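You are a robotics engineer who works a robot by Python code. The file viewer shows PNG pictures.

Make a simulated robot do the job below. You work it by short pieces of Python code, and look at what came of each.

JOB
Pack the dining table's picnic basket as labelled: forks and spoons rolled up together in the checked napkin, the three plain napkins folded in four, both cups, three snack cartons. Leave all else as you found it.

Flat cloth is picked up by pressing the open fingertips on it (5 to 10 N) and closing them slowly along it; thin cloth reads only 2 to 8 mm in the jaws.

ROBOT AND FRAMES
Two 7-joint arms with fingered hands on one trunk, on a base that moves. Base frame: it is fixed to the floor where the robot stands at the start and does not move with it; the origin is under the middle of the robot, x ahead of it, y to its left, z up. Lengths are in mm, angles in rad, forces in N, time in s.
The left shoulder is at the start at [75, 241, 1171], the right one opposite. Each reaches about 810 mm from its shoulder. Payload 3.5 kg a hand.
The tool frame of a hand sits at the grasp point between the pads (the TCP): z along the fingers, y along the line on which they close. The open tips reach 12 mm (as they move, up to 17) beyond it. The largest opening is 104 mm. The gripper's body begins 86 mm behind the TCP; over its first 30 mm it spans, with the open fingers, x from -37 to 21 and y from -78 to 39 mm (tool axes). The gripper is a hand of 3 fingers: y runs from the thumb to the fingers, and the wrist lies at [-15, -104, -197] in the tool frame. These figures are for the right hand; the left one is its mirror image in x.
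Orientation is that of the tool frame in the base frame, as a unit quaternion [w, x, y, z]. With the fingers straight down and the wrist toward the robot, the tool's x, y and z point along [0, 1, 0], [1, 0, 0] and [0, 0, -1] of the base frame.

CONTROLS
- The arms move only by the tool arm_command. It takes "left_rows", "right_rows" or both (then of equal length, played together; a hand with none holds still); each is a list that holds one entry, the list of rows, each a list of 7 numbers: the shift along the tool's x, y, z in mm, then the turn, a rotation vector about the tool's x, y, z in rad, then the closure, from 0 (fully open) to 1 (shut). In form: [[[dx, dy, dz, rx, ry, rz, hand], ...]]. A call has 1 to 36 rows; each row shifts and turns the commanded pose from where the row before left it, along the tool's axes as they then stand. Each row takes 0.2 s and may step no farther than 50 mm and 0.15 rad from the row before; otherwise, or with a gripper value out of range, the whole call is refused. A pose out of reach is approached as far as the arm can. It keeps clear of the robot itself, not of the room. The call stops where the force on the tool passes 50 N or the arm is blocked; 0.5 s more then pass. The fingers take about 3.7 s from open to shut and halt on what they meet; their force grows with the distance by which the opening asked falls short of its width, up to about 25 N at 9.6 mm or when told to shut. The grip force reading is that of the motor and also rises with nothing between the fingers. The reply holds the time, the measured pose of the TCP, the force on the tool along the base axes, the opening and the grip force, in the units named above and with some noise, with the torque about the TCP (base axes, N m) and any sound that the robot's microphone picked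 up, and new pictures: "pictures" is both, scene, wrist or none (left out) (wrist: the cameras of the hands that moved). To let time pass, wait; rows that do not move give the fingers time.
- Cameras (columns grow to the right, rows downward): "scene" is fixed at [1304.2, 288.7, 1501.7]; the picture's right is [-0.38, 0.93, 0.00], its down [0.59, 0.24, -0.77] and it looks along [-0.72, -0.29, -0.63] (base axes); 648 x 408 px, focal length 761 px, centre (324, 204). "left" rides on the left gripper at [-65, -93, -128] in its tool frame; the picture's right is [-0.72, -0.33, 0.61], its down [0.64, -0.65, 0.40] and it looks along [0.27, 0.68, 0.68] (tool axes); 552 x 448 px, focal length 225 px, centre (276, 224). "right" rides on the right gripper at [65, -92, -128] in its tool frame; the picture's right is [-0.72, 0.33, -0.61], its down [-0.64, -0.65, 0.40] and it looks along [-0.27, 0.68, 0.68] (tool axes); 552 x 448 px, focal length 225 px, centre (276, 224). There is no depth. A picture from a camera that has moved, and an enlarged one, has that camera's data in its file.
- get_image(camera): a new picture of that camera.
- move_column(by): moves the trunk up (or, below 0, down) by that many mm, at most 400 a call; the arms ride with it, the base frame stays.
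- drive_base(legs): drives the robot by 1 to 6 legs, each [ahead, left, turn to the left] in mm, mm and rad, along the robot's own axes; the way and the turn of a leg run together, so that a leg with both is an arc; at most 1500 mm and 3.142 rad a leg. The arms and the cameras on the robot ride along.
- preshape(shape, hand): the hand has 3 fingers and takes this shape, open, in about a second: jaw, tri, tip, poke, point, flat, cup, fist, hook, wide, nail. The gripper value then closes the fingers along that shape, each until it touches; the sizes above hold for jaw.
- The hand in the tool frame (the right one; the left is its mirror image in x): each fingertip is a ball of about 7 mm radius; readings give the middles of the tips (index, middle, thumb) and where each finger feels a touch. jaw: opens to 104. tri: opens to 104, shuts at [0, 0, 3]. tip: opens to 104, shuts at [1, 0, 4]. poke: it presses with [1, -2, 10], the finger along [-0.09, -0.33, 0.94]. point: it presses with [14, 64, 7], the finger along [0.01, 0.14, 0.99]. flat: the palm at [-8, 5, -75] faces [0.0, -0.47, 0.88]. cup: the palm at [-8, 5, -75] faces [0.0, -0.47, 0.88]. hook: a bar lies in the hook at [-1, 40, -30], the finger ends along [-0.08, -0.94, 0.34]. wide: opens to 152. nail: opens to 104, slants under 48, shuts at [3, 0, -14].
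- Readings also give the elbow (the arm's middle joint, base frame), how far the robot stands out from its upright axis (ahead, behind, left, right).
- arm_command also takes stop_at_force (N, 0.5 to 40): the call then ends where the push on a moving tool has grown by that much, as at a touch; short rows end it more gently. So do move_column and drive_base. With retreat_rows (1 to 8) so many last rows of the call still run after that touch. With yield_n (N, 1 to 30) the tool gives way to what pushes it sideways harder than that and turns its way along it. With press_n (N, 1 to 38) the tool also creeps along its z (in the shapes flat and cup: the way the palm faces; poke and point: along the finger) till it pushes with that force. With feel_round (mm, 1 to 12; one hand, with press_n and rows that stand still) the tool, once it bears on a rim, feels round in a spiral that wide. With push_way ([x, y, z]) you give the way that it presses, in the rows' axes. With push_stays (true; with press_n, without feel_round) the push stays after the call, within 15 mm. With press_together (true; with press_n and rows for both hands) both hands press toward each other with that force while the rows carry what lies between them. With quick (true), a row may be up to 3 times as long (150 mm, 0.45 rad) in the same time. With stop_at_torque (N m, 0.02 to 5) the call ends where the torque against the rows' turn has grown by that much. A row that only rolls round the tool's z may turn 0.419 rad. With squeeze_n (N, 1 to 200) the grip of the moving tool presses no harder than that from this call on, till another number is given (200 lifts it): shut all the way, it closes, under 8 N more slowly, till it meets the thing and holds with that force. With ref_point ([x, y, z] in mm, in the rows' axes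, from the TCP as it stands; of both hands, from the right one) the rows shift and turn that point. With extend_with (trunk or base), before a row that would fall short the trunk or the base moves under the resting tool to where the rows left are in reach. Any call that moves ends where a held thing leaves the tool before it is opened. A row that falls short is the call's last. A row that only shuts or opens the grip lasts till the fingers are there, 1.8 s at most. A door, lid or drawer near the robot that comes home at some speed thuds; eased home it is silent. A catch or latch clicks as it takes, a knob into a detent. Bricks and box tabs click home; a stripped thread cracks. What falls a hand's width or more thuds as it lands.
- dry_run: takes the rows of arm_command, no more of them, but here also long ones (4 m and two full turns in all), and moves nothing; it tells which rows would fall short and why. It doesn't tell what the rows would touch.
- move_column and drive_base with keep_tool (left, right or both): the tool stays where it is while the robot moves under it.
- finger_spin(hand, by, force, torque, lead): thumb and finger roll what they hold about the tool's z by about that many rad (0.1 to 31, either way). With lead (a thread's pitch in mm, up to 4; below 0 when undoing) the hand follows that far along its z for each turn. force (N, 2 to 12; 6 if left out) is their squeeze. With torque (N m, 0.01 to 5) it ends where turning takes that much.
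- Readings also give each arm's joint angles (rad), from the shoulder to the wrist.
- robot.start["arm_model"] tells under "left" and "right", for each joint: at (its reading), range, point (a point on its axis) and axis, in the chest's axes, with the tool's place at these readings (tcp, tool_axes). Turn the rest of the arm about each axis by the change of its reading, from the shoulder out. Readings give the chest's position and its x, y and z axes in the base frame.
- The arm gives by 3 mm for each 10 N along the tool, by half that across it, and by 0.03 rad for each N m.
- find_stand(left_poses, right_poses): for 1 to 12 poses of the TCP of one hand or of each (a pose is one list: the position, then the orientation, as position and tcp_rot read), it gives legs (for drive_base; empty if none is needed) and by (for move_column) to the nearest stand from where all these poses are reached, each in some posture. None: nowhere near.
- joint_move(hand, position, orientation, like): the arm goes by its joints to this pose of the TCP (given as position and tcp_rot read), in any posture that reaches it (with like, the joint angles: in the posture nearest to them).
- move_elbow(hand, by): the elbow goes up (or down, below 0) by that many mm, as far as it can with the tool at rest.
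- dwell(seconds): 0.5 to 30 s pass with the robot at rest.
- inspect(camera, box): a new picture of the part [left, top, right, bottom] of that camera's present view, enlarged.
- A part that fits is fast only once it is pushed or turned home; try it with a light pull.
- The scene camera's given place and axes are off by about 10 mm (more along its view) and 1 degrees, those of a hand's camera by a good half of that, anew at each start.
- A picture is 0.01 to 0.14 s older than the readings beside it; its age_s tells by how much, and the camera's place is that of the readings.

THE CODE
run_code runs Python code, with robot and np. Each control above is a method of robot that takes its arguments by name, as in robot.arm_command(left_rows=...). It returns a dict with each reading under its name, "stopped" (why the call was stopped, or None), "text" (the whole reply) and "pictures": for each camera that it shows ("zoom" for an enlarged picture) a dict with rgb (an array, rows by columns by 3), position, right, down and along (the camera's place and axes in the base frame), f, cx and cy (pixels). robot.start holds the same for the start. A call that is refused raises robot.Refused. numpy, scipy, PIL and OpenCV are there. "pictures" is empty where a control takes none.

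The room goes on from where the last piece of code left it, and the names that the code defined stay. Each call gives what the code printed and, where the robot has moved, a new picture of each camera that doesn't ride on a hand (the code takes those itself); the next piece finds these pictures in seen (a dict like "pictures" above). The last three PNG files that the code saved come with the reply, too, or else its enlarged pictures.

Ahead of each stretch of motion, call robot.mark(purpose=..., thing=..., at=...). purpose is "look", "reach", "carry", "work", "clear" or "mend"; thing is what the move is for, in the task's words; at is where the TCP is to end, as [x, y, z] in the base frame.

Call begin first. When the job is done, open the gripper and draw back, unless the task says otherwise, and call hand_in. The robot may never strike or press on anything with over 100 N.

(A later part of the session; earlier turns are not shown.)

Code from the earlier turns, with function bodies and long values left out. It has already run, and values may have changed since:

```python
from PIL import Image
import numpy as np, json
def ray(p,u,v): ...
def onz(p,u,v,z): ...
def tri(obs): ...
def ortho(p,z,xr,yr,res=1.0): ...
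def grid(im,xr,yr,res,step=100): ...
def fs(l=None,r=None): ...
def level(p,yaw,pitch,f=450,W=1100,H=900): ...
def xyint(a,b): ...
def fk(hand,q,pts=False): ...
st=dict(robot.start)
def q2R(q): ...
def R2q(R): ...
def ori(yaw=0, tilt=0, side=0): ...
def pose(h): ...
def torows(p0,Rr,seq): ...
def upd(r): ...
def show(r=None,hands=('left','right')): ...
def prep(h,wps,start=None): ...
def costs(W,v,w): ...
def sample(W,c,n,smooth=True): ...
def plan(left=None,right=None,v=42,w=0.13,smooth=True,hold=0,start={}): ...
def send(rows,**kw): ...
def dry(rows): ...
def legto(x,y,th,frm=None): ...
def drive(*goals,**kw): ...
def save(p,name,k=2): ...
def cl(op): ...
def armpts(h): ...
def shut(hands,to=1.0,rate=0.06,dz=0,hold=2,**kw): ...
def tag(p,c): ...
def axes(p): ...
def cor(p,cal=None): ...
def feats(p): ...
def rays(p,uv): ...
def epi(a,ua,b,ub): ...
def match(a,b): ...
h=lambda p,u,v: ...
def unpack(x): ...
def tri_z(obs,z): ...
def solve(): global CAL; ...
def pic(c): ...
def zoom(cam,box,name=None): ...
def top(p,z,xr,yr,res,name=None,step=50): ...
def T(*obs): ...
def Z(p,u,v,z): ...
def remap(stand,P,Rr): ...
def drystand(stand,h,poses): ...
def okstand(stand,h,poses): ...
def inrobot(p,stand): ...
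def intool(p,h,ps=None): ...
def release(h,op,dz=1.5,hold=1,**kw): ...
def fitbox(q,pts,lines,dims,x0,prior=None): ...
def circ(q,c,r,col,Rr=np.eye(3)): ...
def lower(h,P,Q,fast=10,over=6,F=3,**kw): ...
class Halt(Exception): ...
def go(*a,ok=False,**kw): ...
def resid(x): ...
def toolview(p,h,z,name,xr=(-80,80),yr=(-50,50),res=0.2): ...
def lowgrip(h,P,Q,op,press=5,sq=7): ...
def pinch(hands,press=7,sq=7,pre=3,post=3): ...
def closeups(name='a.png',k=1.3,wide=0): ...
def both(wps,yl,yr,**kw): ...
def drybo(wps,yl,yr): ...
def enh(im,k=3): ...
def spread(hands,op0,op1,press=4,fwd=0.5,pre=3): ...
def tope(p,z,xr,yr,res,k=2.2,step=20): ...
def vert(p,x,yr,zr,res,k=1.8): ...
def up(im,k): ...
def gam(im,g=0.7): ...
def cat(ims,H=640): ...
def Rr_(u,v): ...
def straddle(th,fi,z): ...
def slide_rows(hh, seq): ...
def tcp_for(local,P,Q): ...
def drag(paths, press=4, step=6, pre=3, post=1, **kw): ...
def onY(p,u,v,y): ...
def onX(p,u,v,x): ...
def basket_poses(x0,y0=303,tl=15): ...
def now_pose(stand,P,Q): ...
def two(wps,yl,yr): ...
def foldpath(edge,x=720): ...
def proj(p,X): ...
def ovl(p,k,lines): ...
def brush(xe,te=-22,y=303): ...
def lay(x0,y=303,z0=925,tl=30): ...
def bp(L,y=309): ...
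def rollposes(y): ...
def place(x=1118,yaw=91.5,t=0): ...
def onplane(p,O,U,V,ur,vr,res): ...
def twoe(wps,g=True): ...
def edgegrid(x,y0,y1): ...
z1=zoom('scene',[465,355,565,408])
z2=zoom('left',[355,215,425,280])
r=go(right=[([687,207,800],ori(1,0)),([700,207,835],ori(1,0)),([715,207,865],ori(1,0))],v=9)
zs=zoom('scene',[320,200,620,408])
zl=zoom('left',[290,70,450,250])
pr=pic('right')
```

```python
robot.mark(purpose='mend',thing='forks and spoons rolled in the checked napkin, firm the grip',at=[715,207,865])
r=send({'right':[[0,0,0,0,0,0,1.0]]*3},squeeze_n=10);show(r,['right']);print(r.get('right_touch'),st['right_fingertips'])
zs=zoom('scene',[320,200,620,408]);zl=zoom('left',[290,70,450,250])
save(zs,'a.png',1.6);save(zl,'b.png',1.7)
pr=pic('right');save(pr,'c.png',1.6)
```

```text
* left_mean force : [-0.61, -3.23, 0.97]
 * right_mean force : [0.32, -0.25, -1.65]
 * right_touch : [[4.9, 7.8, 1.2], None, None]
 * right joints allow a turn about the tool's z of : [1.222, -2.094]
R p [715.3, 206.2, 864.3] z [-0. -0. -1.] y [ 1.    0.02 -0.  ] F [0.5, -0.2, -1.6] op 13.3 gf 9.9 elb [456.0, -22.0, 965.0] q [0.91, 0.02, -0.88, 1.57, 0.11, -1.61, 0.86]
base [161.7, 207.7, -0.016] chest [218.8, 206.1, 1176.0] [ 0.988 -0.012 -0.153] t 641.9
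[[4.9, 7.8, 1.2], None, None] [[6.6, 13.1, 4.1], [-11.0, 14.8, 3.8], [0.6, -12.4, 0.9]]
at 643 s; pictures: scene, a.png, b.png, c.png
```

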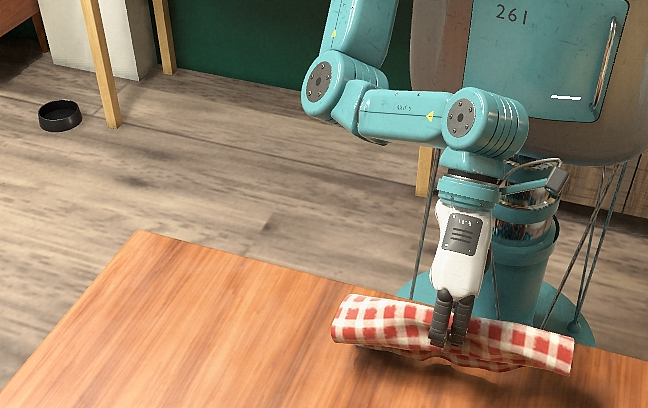

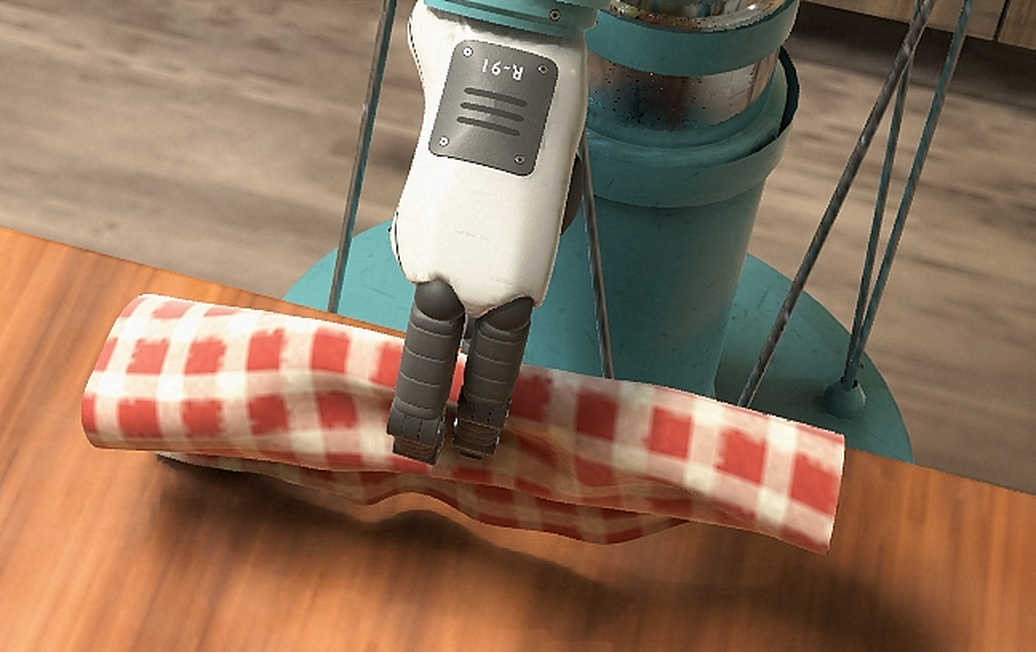

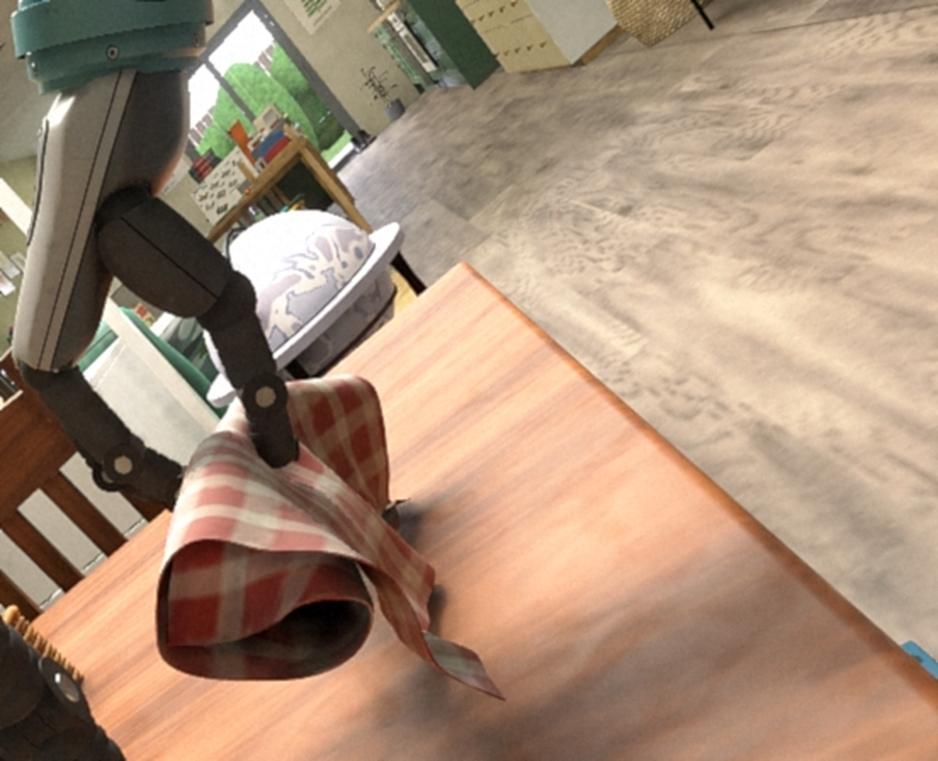

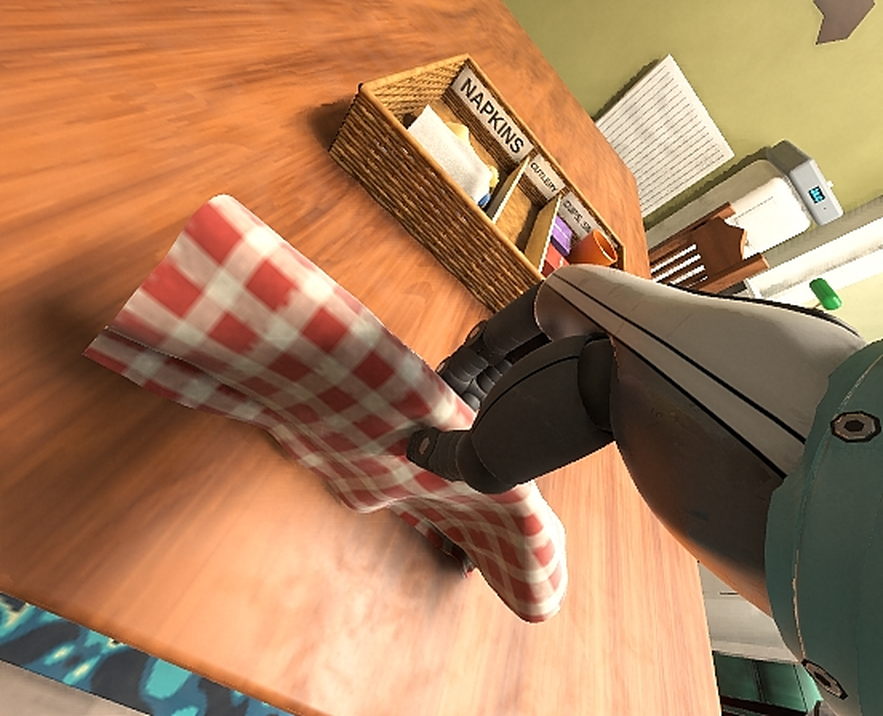

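```python
k=1.7
print('tail L corner',T((zl,503/k,698/k),(pr,83/1.6,353/1.6)))
print('tail R corner',T((zl,410/k,500/k),(pr,470/1.6,572/1.6),(zs,158/1.6,457/1.6)))
def vertY(p,y,xr,zr,res):
    im=onplane(p,np.array([0,y,0.]),np.array([1.,0,0]),np.array([0,0,-1.]),xr,(-zr[1],-zr[0]),res);return im
Image.fromarray(np.hstack([vertY(zl,337,(640,790),(770,900),0.25),vertY(zl,207,(640,790),(770,900),0.25)])).save('a.png')
Image.fromarray(np.hstack([tope(zs,855,(640,790),(50,370),0.5,k=1.0),tope(pr,855,(640,790),(50,370),0.5,k=1.0)])).save('b.png')
def vertX(p,x,yr,zr,res): return onplane(p,np.array([x,0,0.]),np.array([0,1.,0]),np.array([0,0,-1.]),yr,(-zr[1],-zr[0]),res)
Image.fromarray(np.vstack([vertX(zs,695,(50,370),(770,900),0.33),vertX(pr,695,(50,370),(770,900),0.33)])).save('c.png')
```

```text
tail L corner (array([671.5, 337.8, 806.5]), [0.5, 0.5])
tail R corner (array([703.8,  85.8, 769.4]), [3.7, 0.8, 3.1])
at 643 s; pictures: a.png, b.png, c.png
```

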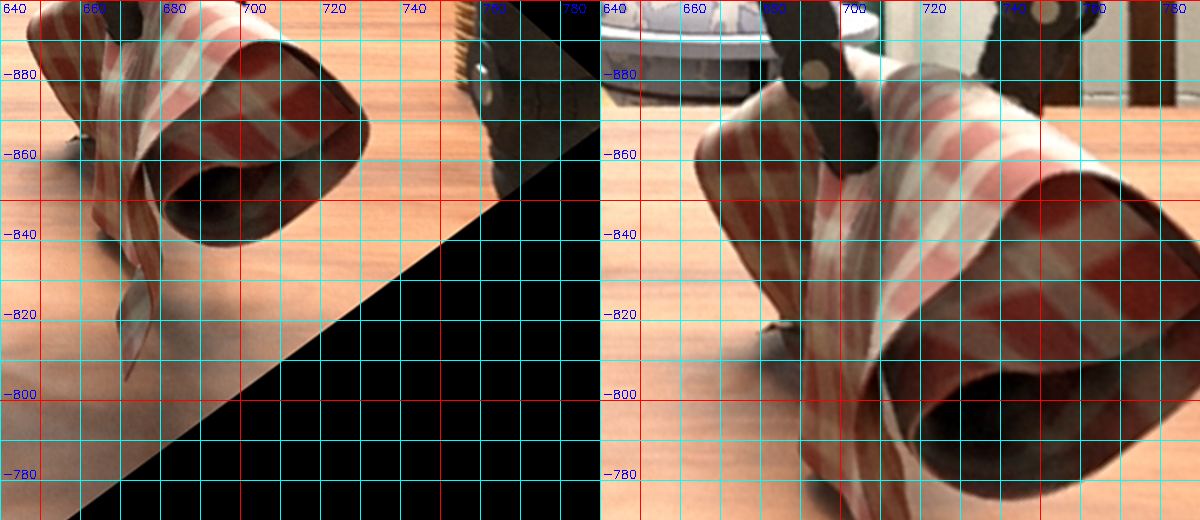

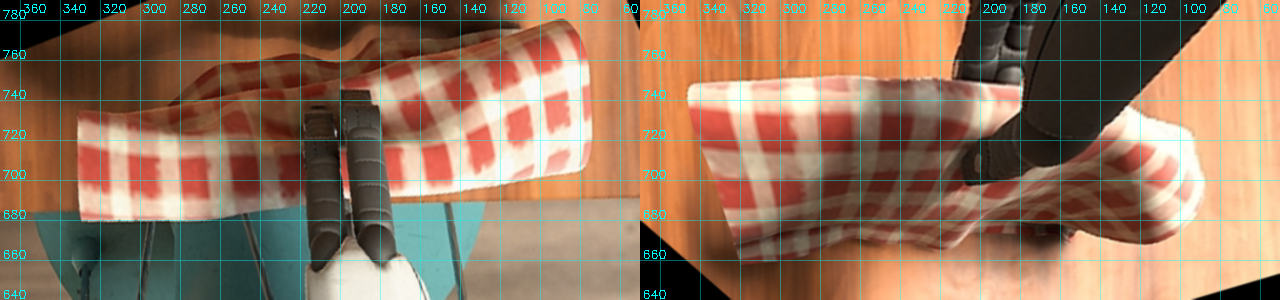

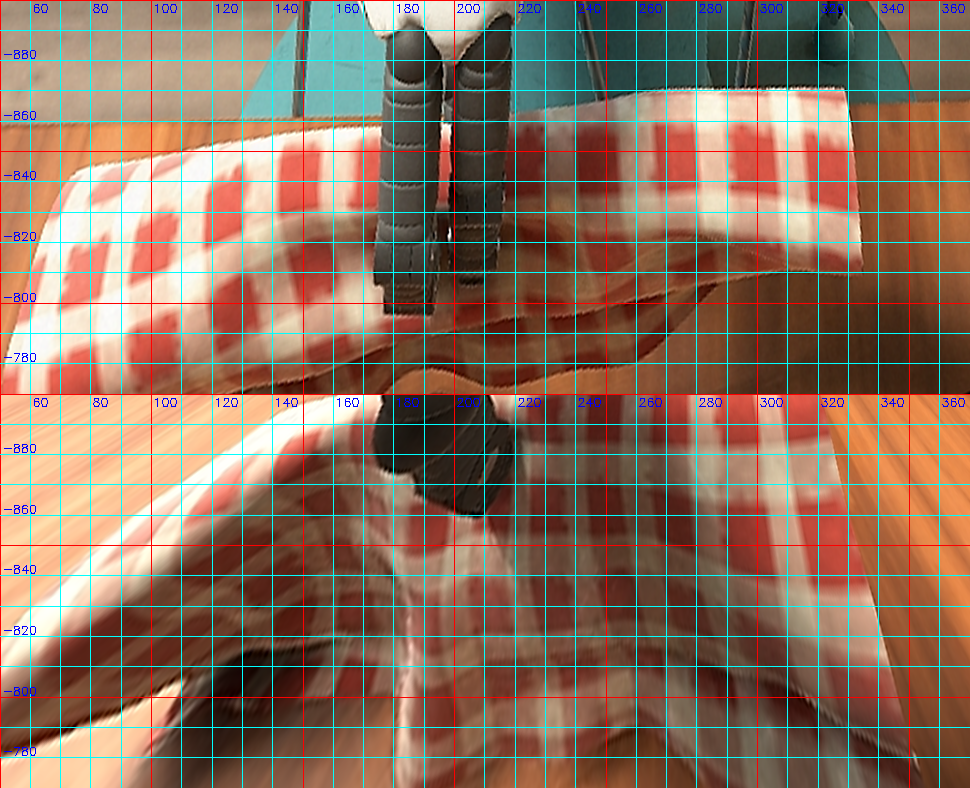

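```python
z1=zoom('scene',[320,280,440,380]);z2=zoom('right',[260,290,370,400]);z3=zoom('left',[320,150,385,205])
save(z1,'a.png',1.5);save(z2,'b.png',1.5);save(z3,'c.png',1.5)
print('R end near-top',T((zs,140/1.6,295/1.6),(pr,535/1.6,620/1.6),(zl,372/1.7,379/1.7)))
print('L end top',T((zs,843/1.6,437/1.6),(zl,215/1.7,541/1.7)))
print('L end far',T((zs,828/1.6,552/1.6),(zl,160/1.7,650/1.7)))
```

```text
R end near-top (array([681.2,  71.3, 826.9]), [2.6, 4.5, 2.7])
L end top (array([703.5, 326.5, 881.7]), [2.0, 2.0])
L end far (array([738.5, 328.6, 866. ]), [3.7, 3.7])
at 643 s; pictures: a.png, b.png, c.png
```

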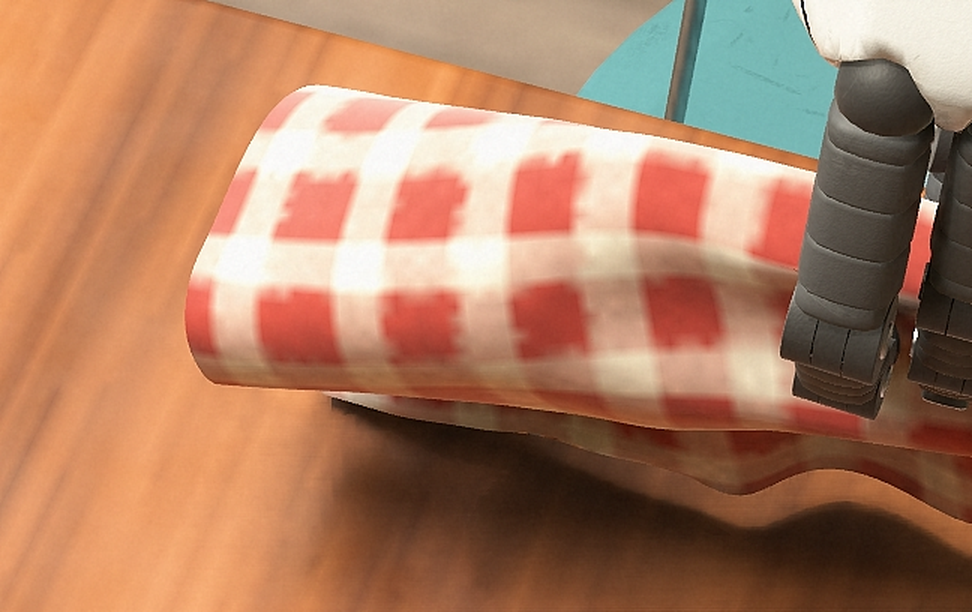

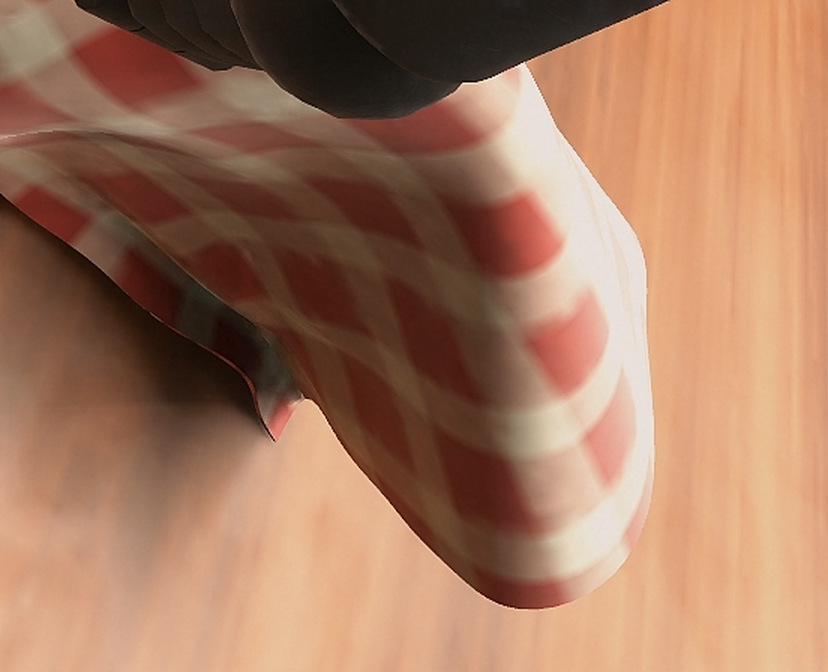

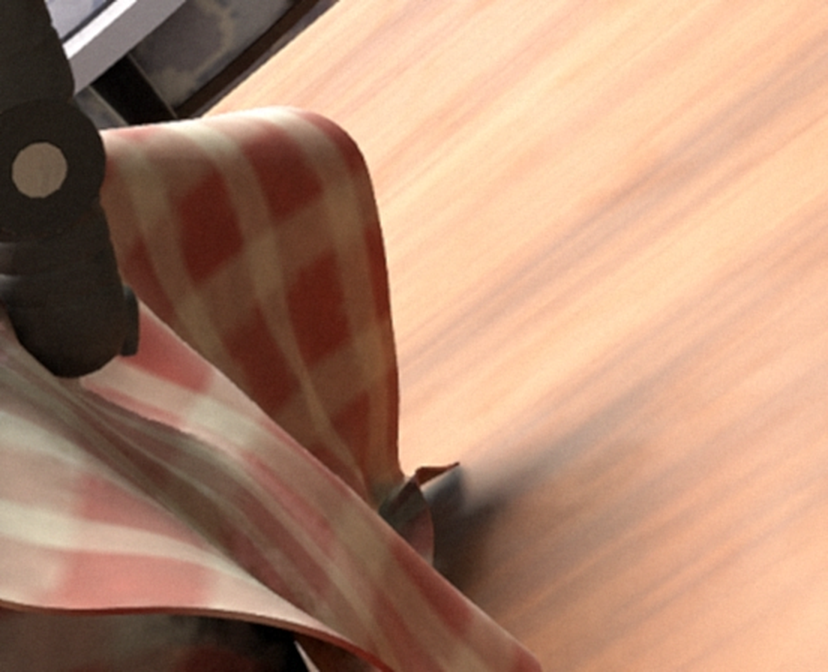

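```python
stand=(430,200,0.5)
robot.mark(purpose='carry',thing='forks and spoons rolled in the checked napkin, to CUTLERY',at=[1118,184,808])
def placep(x=1118,t=0,s=-9): return [(np.array([x,y,z],float),ori(91.5,t,s)) for y,z in [(290,985),(275,900),(240,880),(200,860),(184,830),(184,800)]]
for s_ in [stand,(430,100,0.5),(430,200,0.65)]:
    print(s_,drystand(s_,'right',placep()),'|',drystand(s_,'right',placep(t=15)),'|',drystand(s_,'right',placep(t=-15)))
r=go(right=[([718,204,895],ori(2,0,-5)),([728,190,925],ori(8,0,-9))],v=10,w=0.05)
zs=zoom('scene',[300,170,620,408]);zl=zoom('left',[260,20,420,200])
save(zs,'a.png',1.6);save(zl,'b.png',1.7)
pr=pic('right');save(pr,'c.png',1.6);print(r.get('right_touch'),st['right_fingertips'])
```

```text
(430, 200, 0.5) every row is in reach | every row is in reach | every row is in reach
(430, 100, 0.5) every row is in reach | every row is in reach | every row is in reach
(430, 200, 0.65) every row is in reach | every row is in reach | every row is in reach
 * right_touch : [[5.0, 7.1, 2.2], None, None]
 * right joints allow a turn about the tool's z of : [0.698, -1.92]
R p [728.3, 190.3, 925.6] z [ 0.02 -0.15 -0.99] y [0.99 0.14 0.  ] F [0.1, -0.5, -2.1] op 13.6 gf 10.0 elb [487.0, -23.0, 1004.0] q [1.07, 0.03, -0.89, 1.57, 0.2, -1.74, 0.69]
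base [161.7, 207.7, -0.016] chest [218.8, 206.1, 1175.7] [ 0.988 -0.012 -0.153] t 645.0
[[5.0, 7.1, 2.2], None, None] [[6.6, 13.1, 4.1], [-11.0, 14.8, 3.8], [0.6, -12.4, 0.9]]
at 646 s; pictures: scene, a.png, b.png, c.png
```

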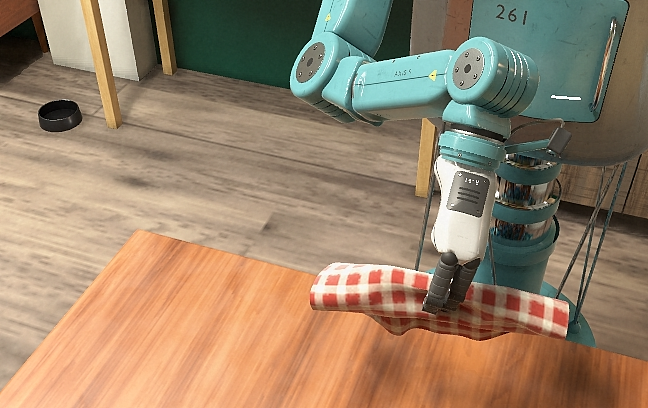

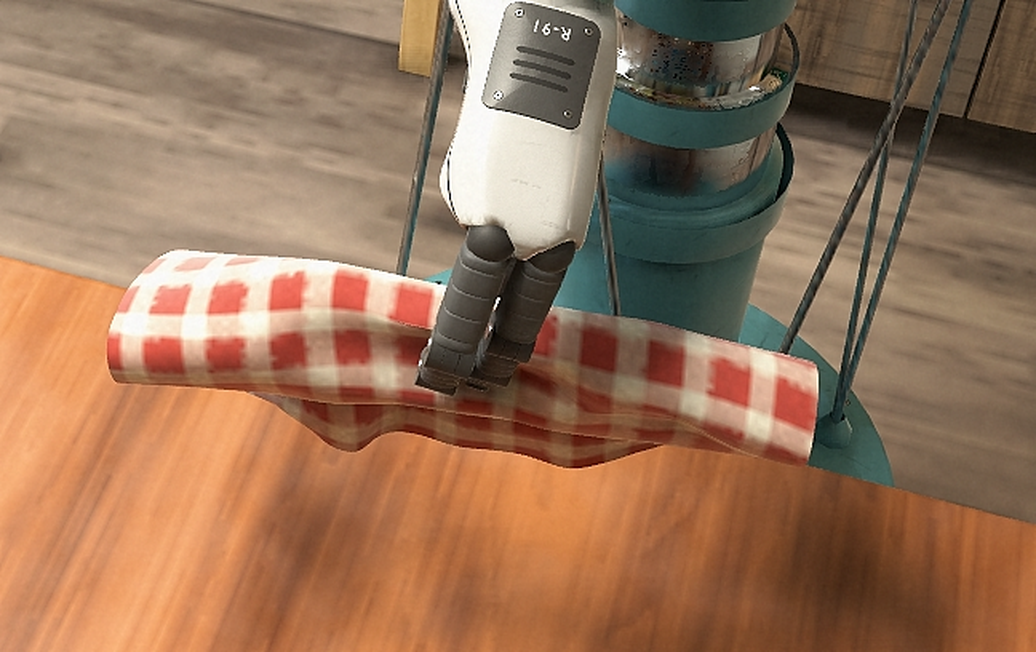

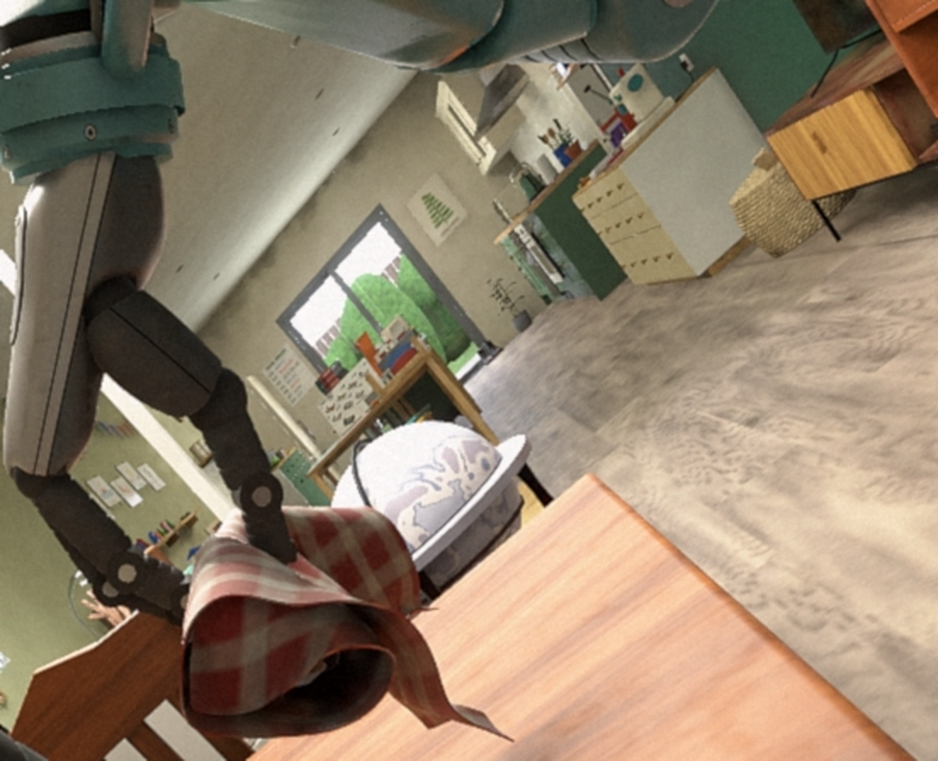

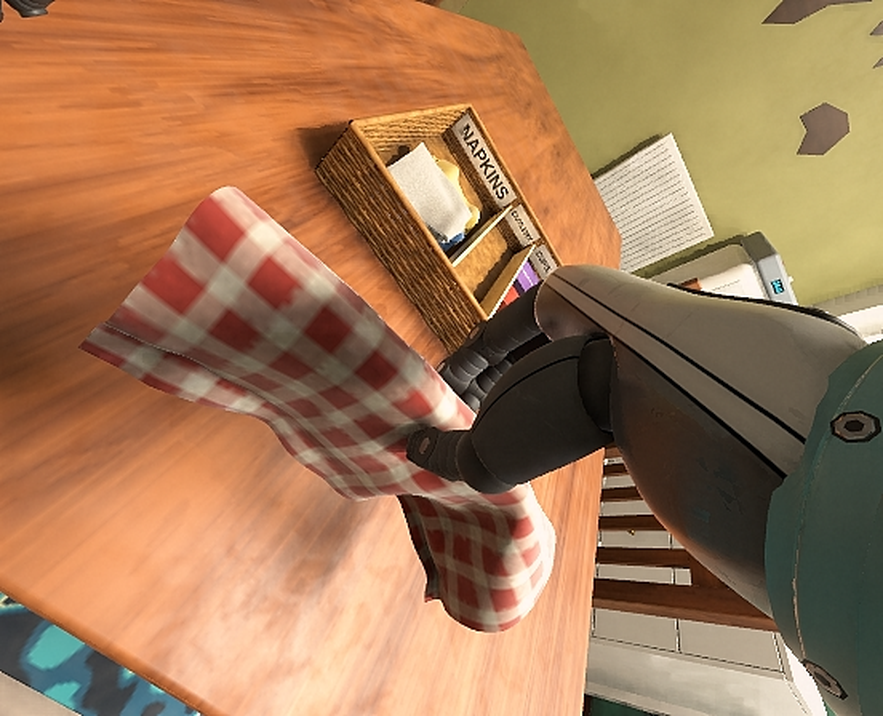

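```python
p0,R0_=pose('right');Rl=ori(8,0,0)
def loc(t): 
    X,e=t;return (Rl.T@(X-p0)).round(0),e
print('tail L corner',loc(T((zl,513/1.7,741/1.7),(pr,79/1.6,347/1.6))))
print('tail R corner',loc(T((zl,437/1.7,608/1.7),(pr,426/1.6,600/1.6))))
print('tail lobe L',loc(T((zs,572/1.6,468/1.6),(zl,432/1.7,730/1.7))))
print('L end top',loc(T((zs,817/1.6,365/1.6),(zl,240/1.7,597/1.7))))
print('L end far',loc(T((zs,808/1.6,464/1.6),(zl,190/1.7,728/1.7))))
print('R end near top',loc(T((zs,170/1.6,252/1.6),(zl,380/1.7,512/1.7),(pr,505/1.6,630/1.6))))
def planeT(p,u,v,ty):
    o,d=ray(cor(p),u,v);n=Rl[:,1];t=((p0+ty*n)-o)@n/(d@n);return (Rl.T@(o+t*d-p0)).round(0)
for uv in [(250,392),(300,425),(352,450),(395,431),(480,450),(572,468),(665,446)]:
    print(uv,[planeT(zs,uv[0]/1.6,uv[1]/1.6,ty).tolist() for ty in (-15,-30)])
O=p0+Rl[:,0]*125
Image.fromarray(onplane(zl,O,Rl[:,1],Rl[:,2],(-80,60),(-40,100),0.22)).save('a.png')
```

```text
tail L corner (array([124., -41.,  75.]), [0.6, 0.6])
tail R corner (array([-107.,  -40.,   82.]), [2.0, 2.0])
tail lobe L (array([ 44., -15.,  83.]), [1.4, 1.4])
L end top (array([124., -11.,  -2.]), [2.4, 2.4])
L end far (array([124.,  24.,  14.]), [2.3, 2.3])
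R end near top (array([-130.,  -46.,   32.]), [1.6, 1.9, 2.8])
(250, 392) [[-90.0, -15.0, 74.0], [-92.0, -30.0, 91.0]]
(300, 425) [[-68.0, -15.0, 89.0], [-70.0, -30.0, 106.0]]
(352, 450) [[-46.0, -15.0, 98.0], [-47.0, -30.0, 115.0]]
(395, 431) [[-29.0, -15.0, 82.0], [-30.0, -30.0, 99.0]]
(480, 450) [[7.0, -15.0, 84.0], [7.0, -30.0, 101.0]]
(572, 468) [[44.0, -15.0, 85.0], [45.0, -30.0, 102.0]]
(665, 446) [[78.0, -15.0, 63.0], [80.0, -30.0, 79.0]]
at 646 s; pictures: a.png
```

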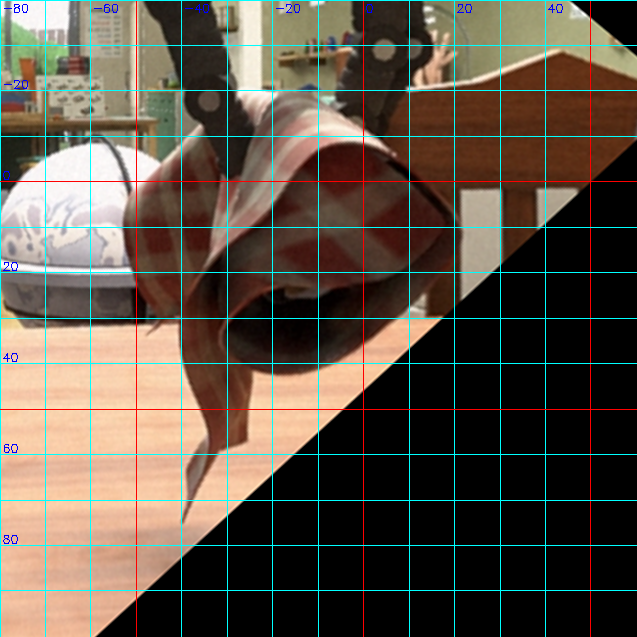

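```python
P,Q=remap(stand,[1100,305,990],ori(93.5,0,-9));print(P)
PL,QL=remap(stand,[925,520,970],ori(-42,0));print(PL)
p0,_=pose('right');mid=(p0+P)/2+[0,0,15]
r=go(right=[(mid,ori(36,0,-9)),(P,Q)],left=[([730,370,930],ori(-74,14)),(PL,QL)],v=16,w=0.06)
zs=zoom('scene',[0,100,648,408]);pl=pic('left');pr=pic('right')
save(pl,'b.png',1.6);save(pr,'c.png',1.6);print(r.get('right_touch'),st['right_fingertips'])
```

```text
[796.27334811 -31.55230588 990.        ]
[750.14044394 241.80049757 970.        ]
 * right_touch : [[5.4, 7.0, 2.4], None, None]
 * left joints allow a turn about the tool's z of : [0.698, -0.349]
 * right joints allow a turn about the tool's z of : [2.094, -0.698]
L p [750.8, 241.6, 969.1] z [-0.  0. -1.] y [ 0.32 -0.95 -0.  ] F [0.4, -0.3, -0.9] op 22.1 gf 0.0 elb [524.0, 504.0, 1265.0] q [2.1, 0.28, -2.28, 1.27, -0.5, 0.64, 2.32]
R p [796.3, -31.4, 990.1] z [ 0.14 -0.07 -0.99] y [ 0.43  0.9  -0.  ] F [0.0, 0.5, -1.7] op 13.6 gf 10.0 elb [486.0, -173.0, 1075.0] q [1.26, 0.52, -0.57, 1.23, 1.22, -1.49, -0.79]
base [161.7, 207.7, -0.016] chest [218.7, 206.0, 1176.8] [ 0.988 -0.012 -0.152] t 653.3
[[5.4, 7.0, 2.4], None, None] [[6.6, 13.1, 4.1], [-11.0, 14.8, 3.8], [1.3, -12.1, 2.3]]
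at 653 s; pictures: scene, b.png, c.png
```

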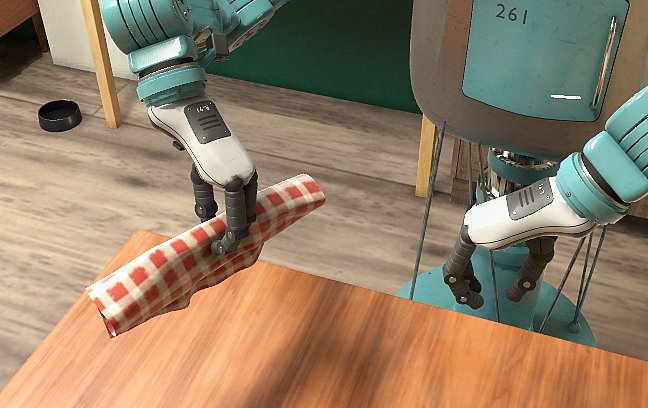

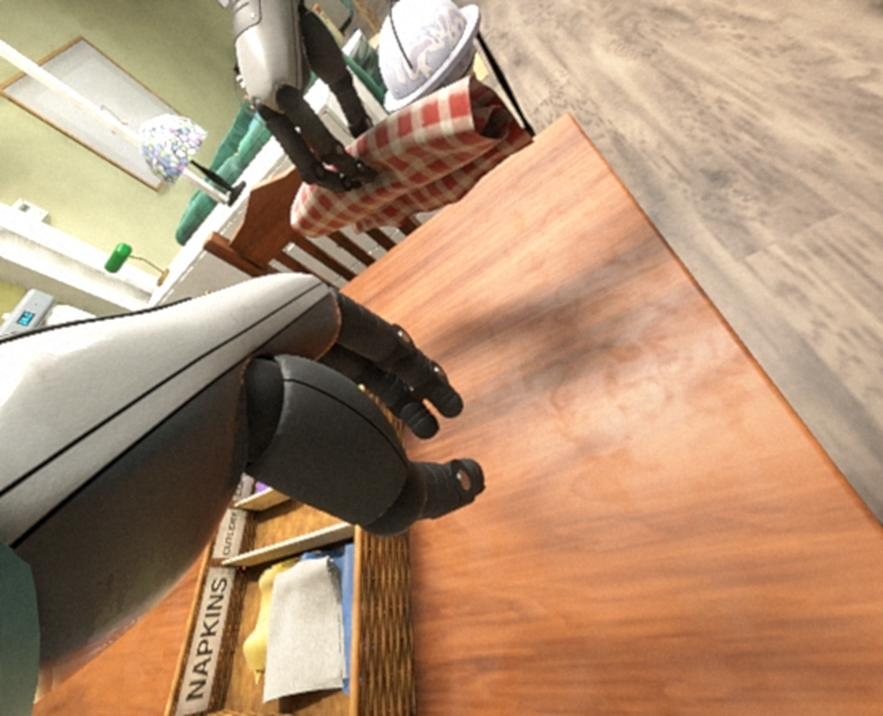

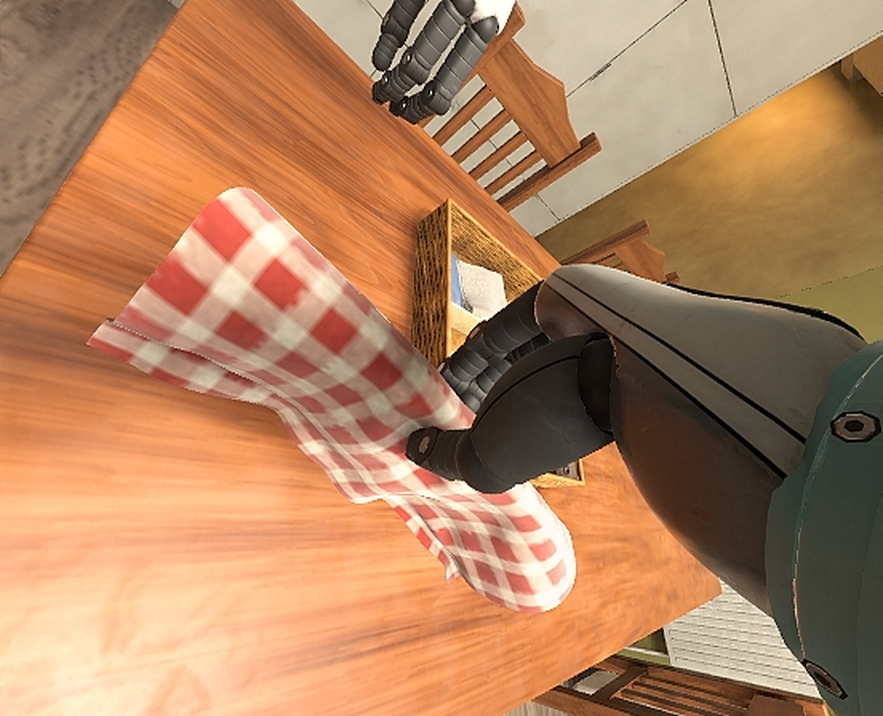

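```python
z1=zoom('scene',[70,260,170,350]);save(z1,'a.png',1.4)
r=drive(stand,stop_at_force=15)
pl=pic('left');pr=pic('right')
save(pl,'b.png',2);save(pr,'c.png',2);print(r.get('right_touch'),st['right_fingertips'])
```

```text
* right_touch : [[4.7, 6.7, 2.5], None, None]
L p [924.2, 519.3, 969.6] z [-0.  0. -1.] y [ 0.74 -0.67 -0.  ] F [0.1, 0.1, -1.5] op 22.1 gf 0.1 elb [597.9, 637.0, 1265.0] q [2.1, 0.28, -2.28, 1.27, -0.5, 0.64, 2.32]
R p [1098.0, 304.4, 990.6] z [ 0.16  0.01 -0.99] y [-0.06  1.    0.  ] F [0.3, -0.1, -1.9] op 13.6 gf 9.8 elb [898.0, 29.0, 1075.0] q [1.26, 0.52, -0.57, 1.22, 1.22, -1.49, -0.8]
base [430.3, 197.8, 0.502] chest [478.3, 226.7, 1176.9] [ 0.866  0.476 -0.152] t 660.9
[[4.7, 6.7, 2.5], None, None] [[6.6, 13.1, 4.1], [-11.0, 14.8, 3.8], [1.3, -12.1, 2.3]]
at 661 s; pictures: scene, a.png, b.png, c.png
```

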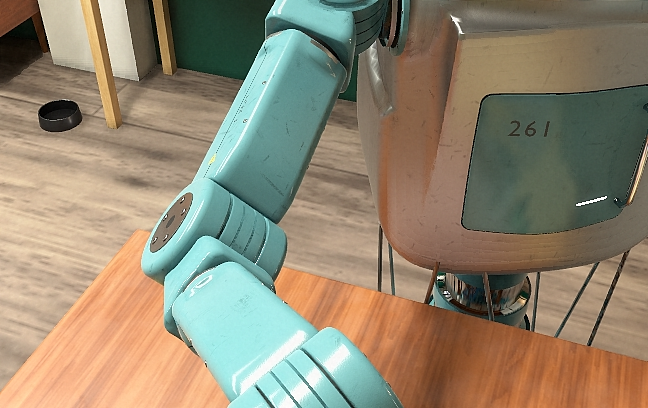

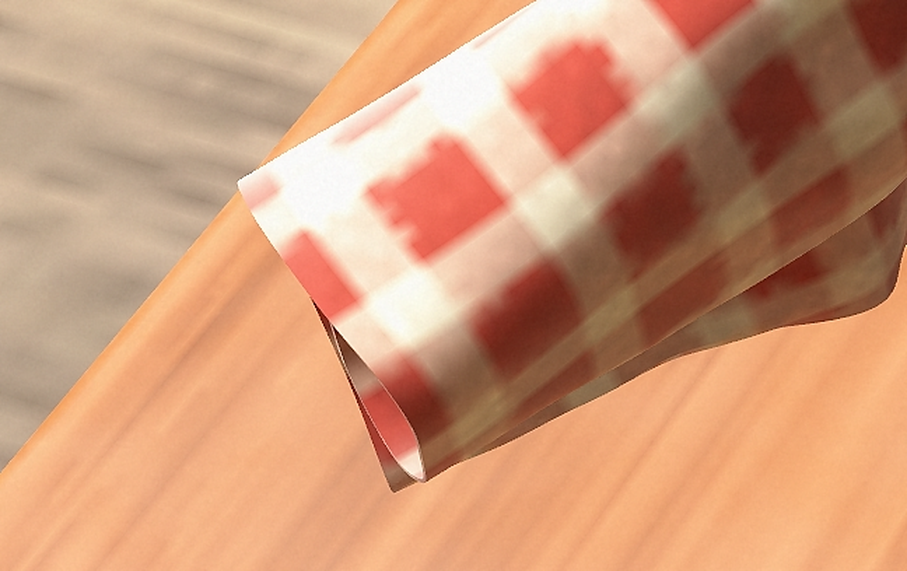

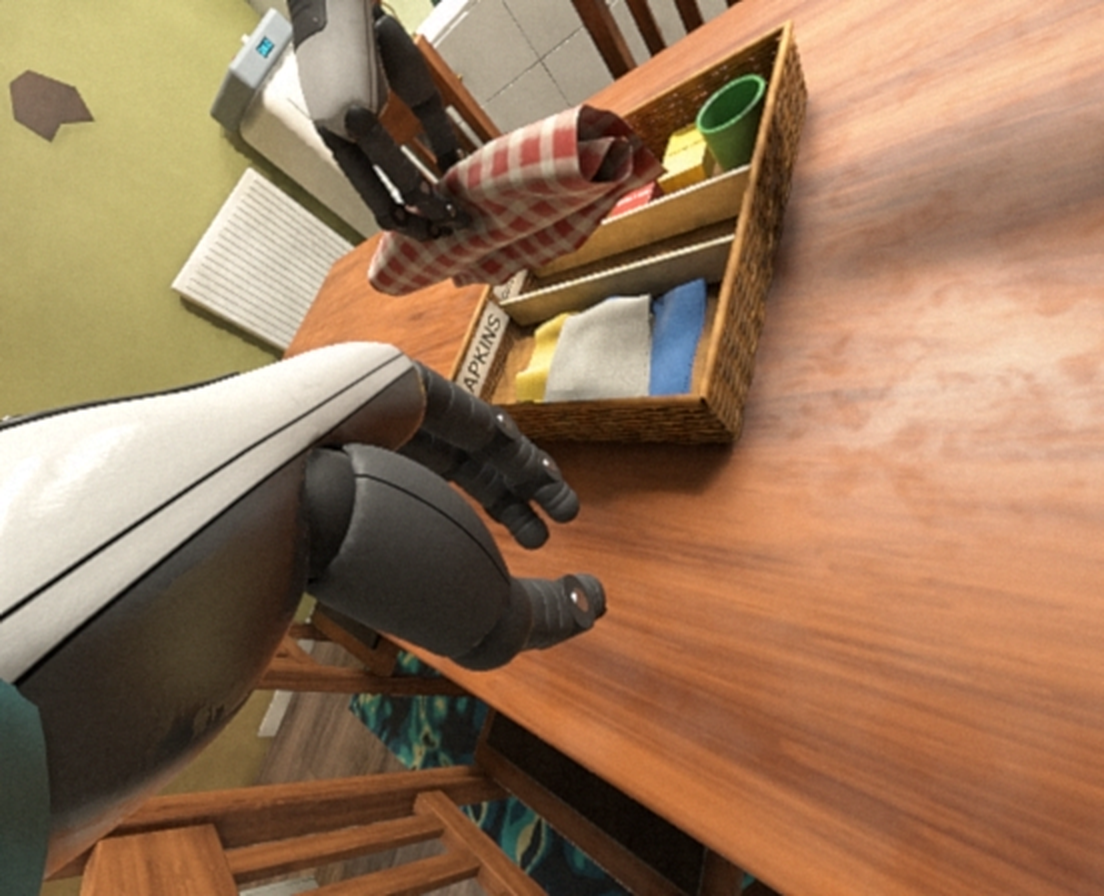

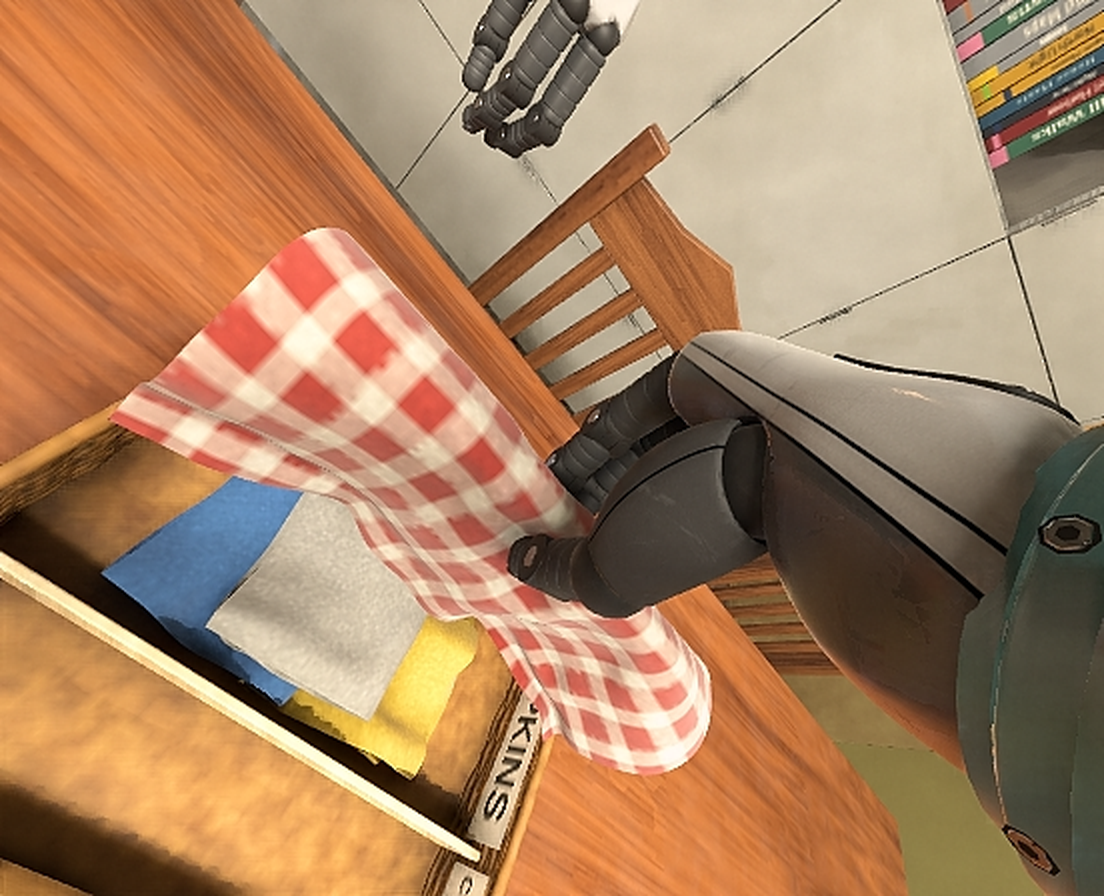

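```python
zl=zoom('left',[175,30,405,220]);save(zl,'a.png',2)
print('divider A (right cam)',[Z(pr,u/2,v/2,819).tolist() for u,v in [(5,568),(250,712),(478,856)]])
print('divider A far end',T((pr,478/2,856/2),(pl,499/2,302/2)))
print('tail L corner',T((pr,111/2,419/2),(pl,665/2,172/2)))
print('tail R corner',Z(pr,546/2,738/2,908))
print('white corner',T((pr,207/2,626/2),(pl,649/2,295/2)),'white spine',T((pr,366/2,718/2),(pl,566/2,317/2)),'blue corner',T((pr,103/2,574/2),(pl,703/2,279/2)))
Image.fromarray(np.hstack([tope(zl,819,(930,1300),(90,410),0.55,k=1.0),tope(pr,819,(930,1300),(90,410),0.55,k=1.0)])).save('b.png')
Image.fromarray(onplane(zl,np.array([0,305.,0]),np.array([1.,0,0]),np.array([0,0,-1.]),(940,1290),(-1020,-870),0.35)).save('c.png')
```

```text
divider A (right cam) [[983.3, 221.3, 819.0], [1102.0, 226.0, 819.0], [1276.4, 228.8, 819.0]]
divider A far end (array([1268.5,  228.6,  830.1]), [1.5, 1.5])
tail L corner (array([977.3, 257.8, 924.9]), [0.6, 0.6])
tail R corner [1214.2  277.4  908. ]
white corner (array([1058.3,  246.2,  804.9]), [0.2, 0.2]) white spine (array([1163.6,  254.2,  806.8]), [0.4, 0.4]) blue corner (array([1006.2,  239.2,  802.5]), [1.1, 1.1])
at 665 s; pictures: a.png, b.png, c.png
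```

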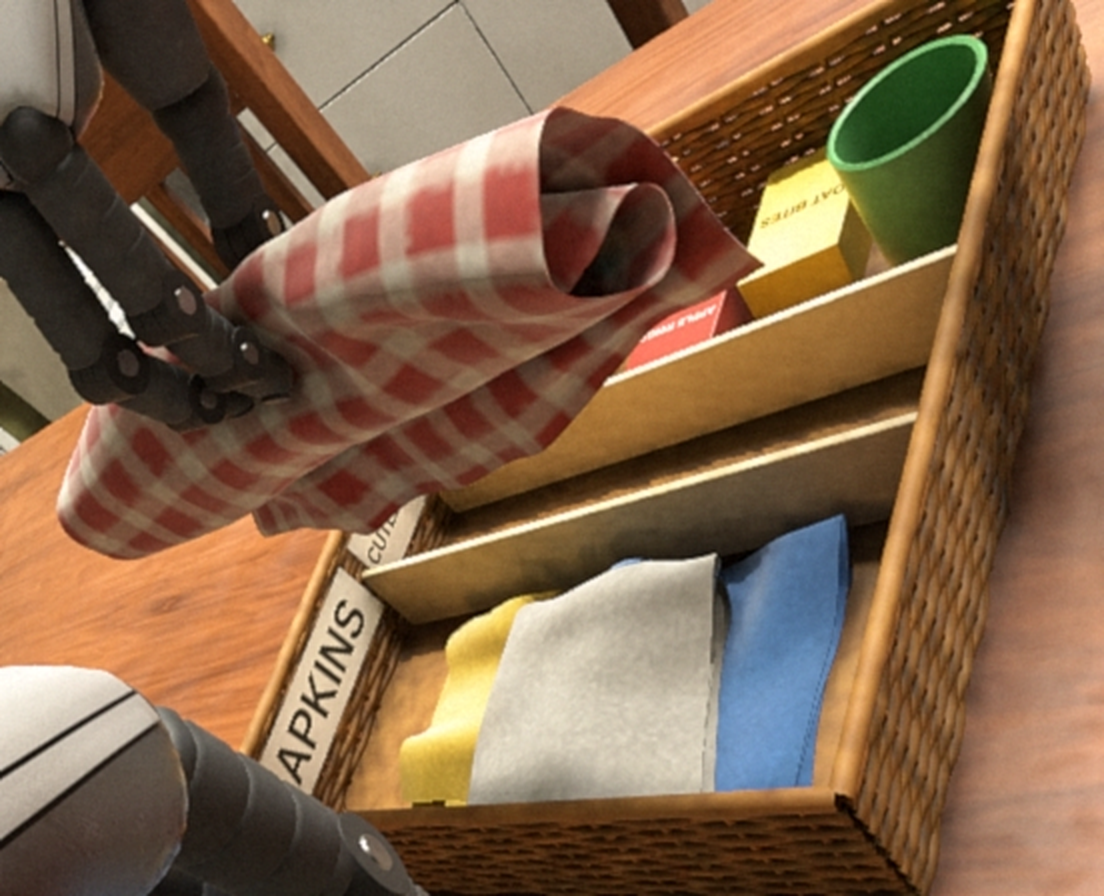

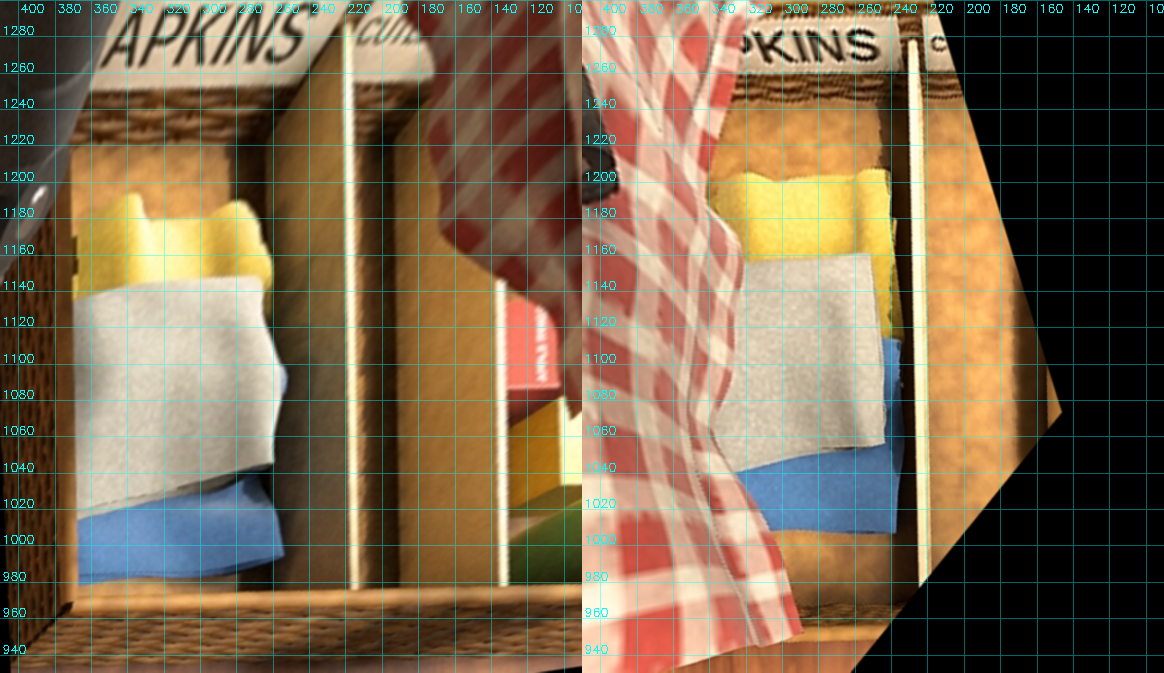

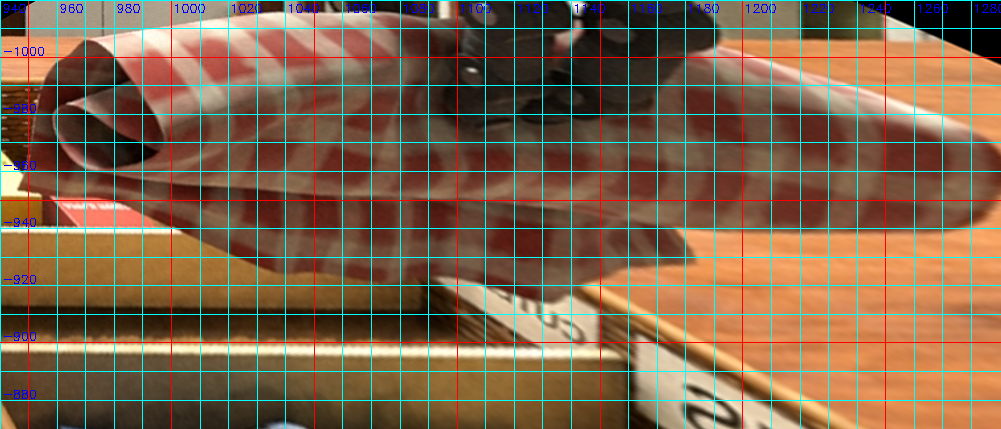

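```python
Qp=ori(93.5,0,-9)
r=go(right=[([1108,318,950],Qp),([1110,312,917],Qp),([1111,296,896],Qp),([1112,272,879],Qp),([1112,242,874],Qp),([1113,218,868],Qp)],v=9,stop_at_force=6,ok=True)
zl=zoom('left',[220,50,420,230]);pr=pic('right')
save(zl,'a.png',2);save(pr,'b.png',2);print(r.get('right_touch'),st['right_fingertips'])
```

```text
* right_touch : [[4.7, 7.4, 2.5], None, None]
 * right joints allow a turn about the tool's z of : [3.491, -0.698]
R p [1113.2, 217.6, 868.1] z [ 0.16  0.01 -0.99] y [-0.06  1.    0.  ] F [-0.4, 0.2, -1.9] op 13.3 gf 10.2 elb [868.0, -32.0, 1023.0] q [0.97, 0.66, -0.48, 1.2, 1.29, -1.33, -1.06]
base [430.3, 197.8, 0.502] chest [478.6, 226.7, 1176.8] [ 0.866  0.476 -0.152] t 676.7
[[4.7, 7.4, 2.5], None, None] [[6.6, 13.1, 4.1], [-11.0, 14.8, 3.8], [1.3, -12.1, 2.3]]
at 677 s; pictures: scene, a.png, b.png
```

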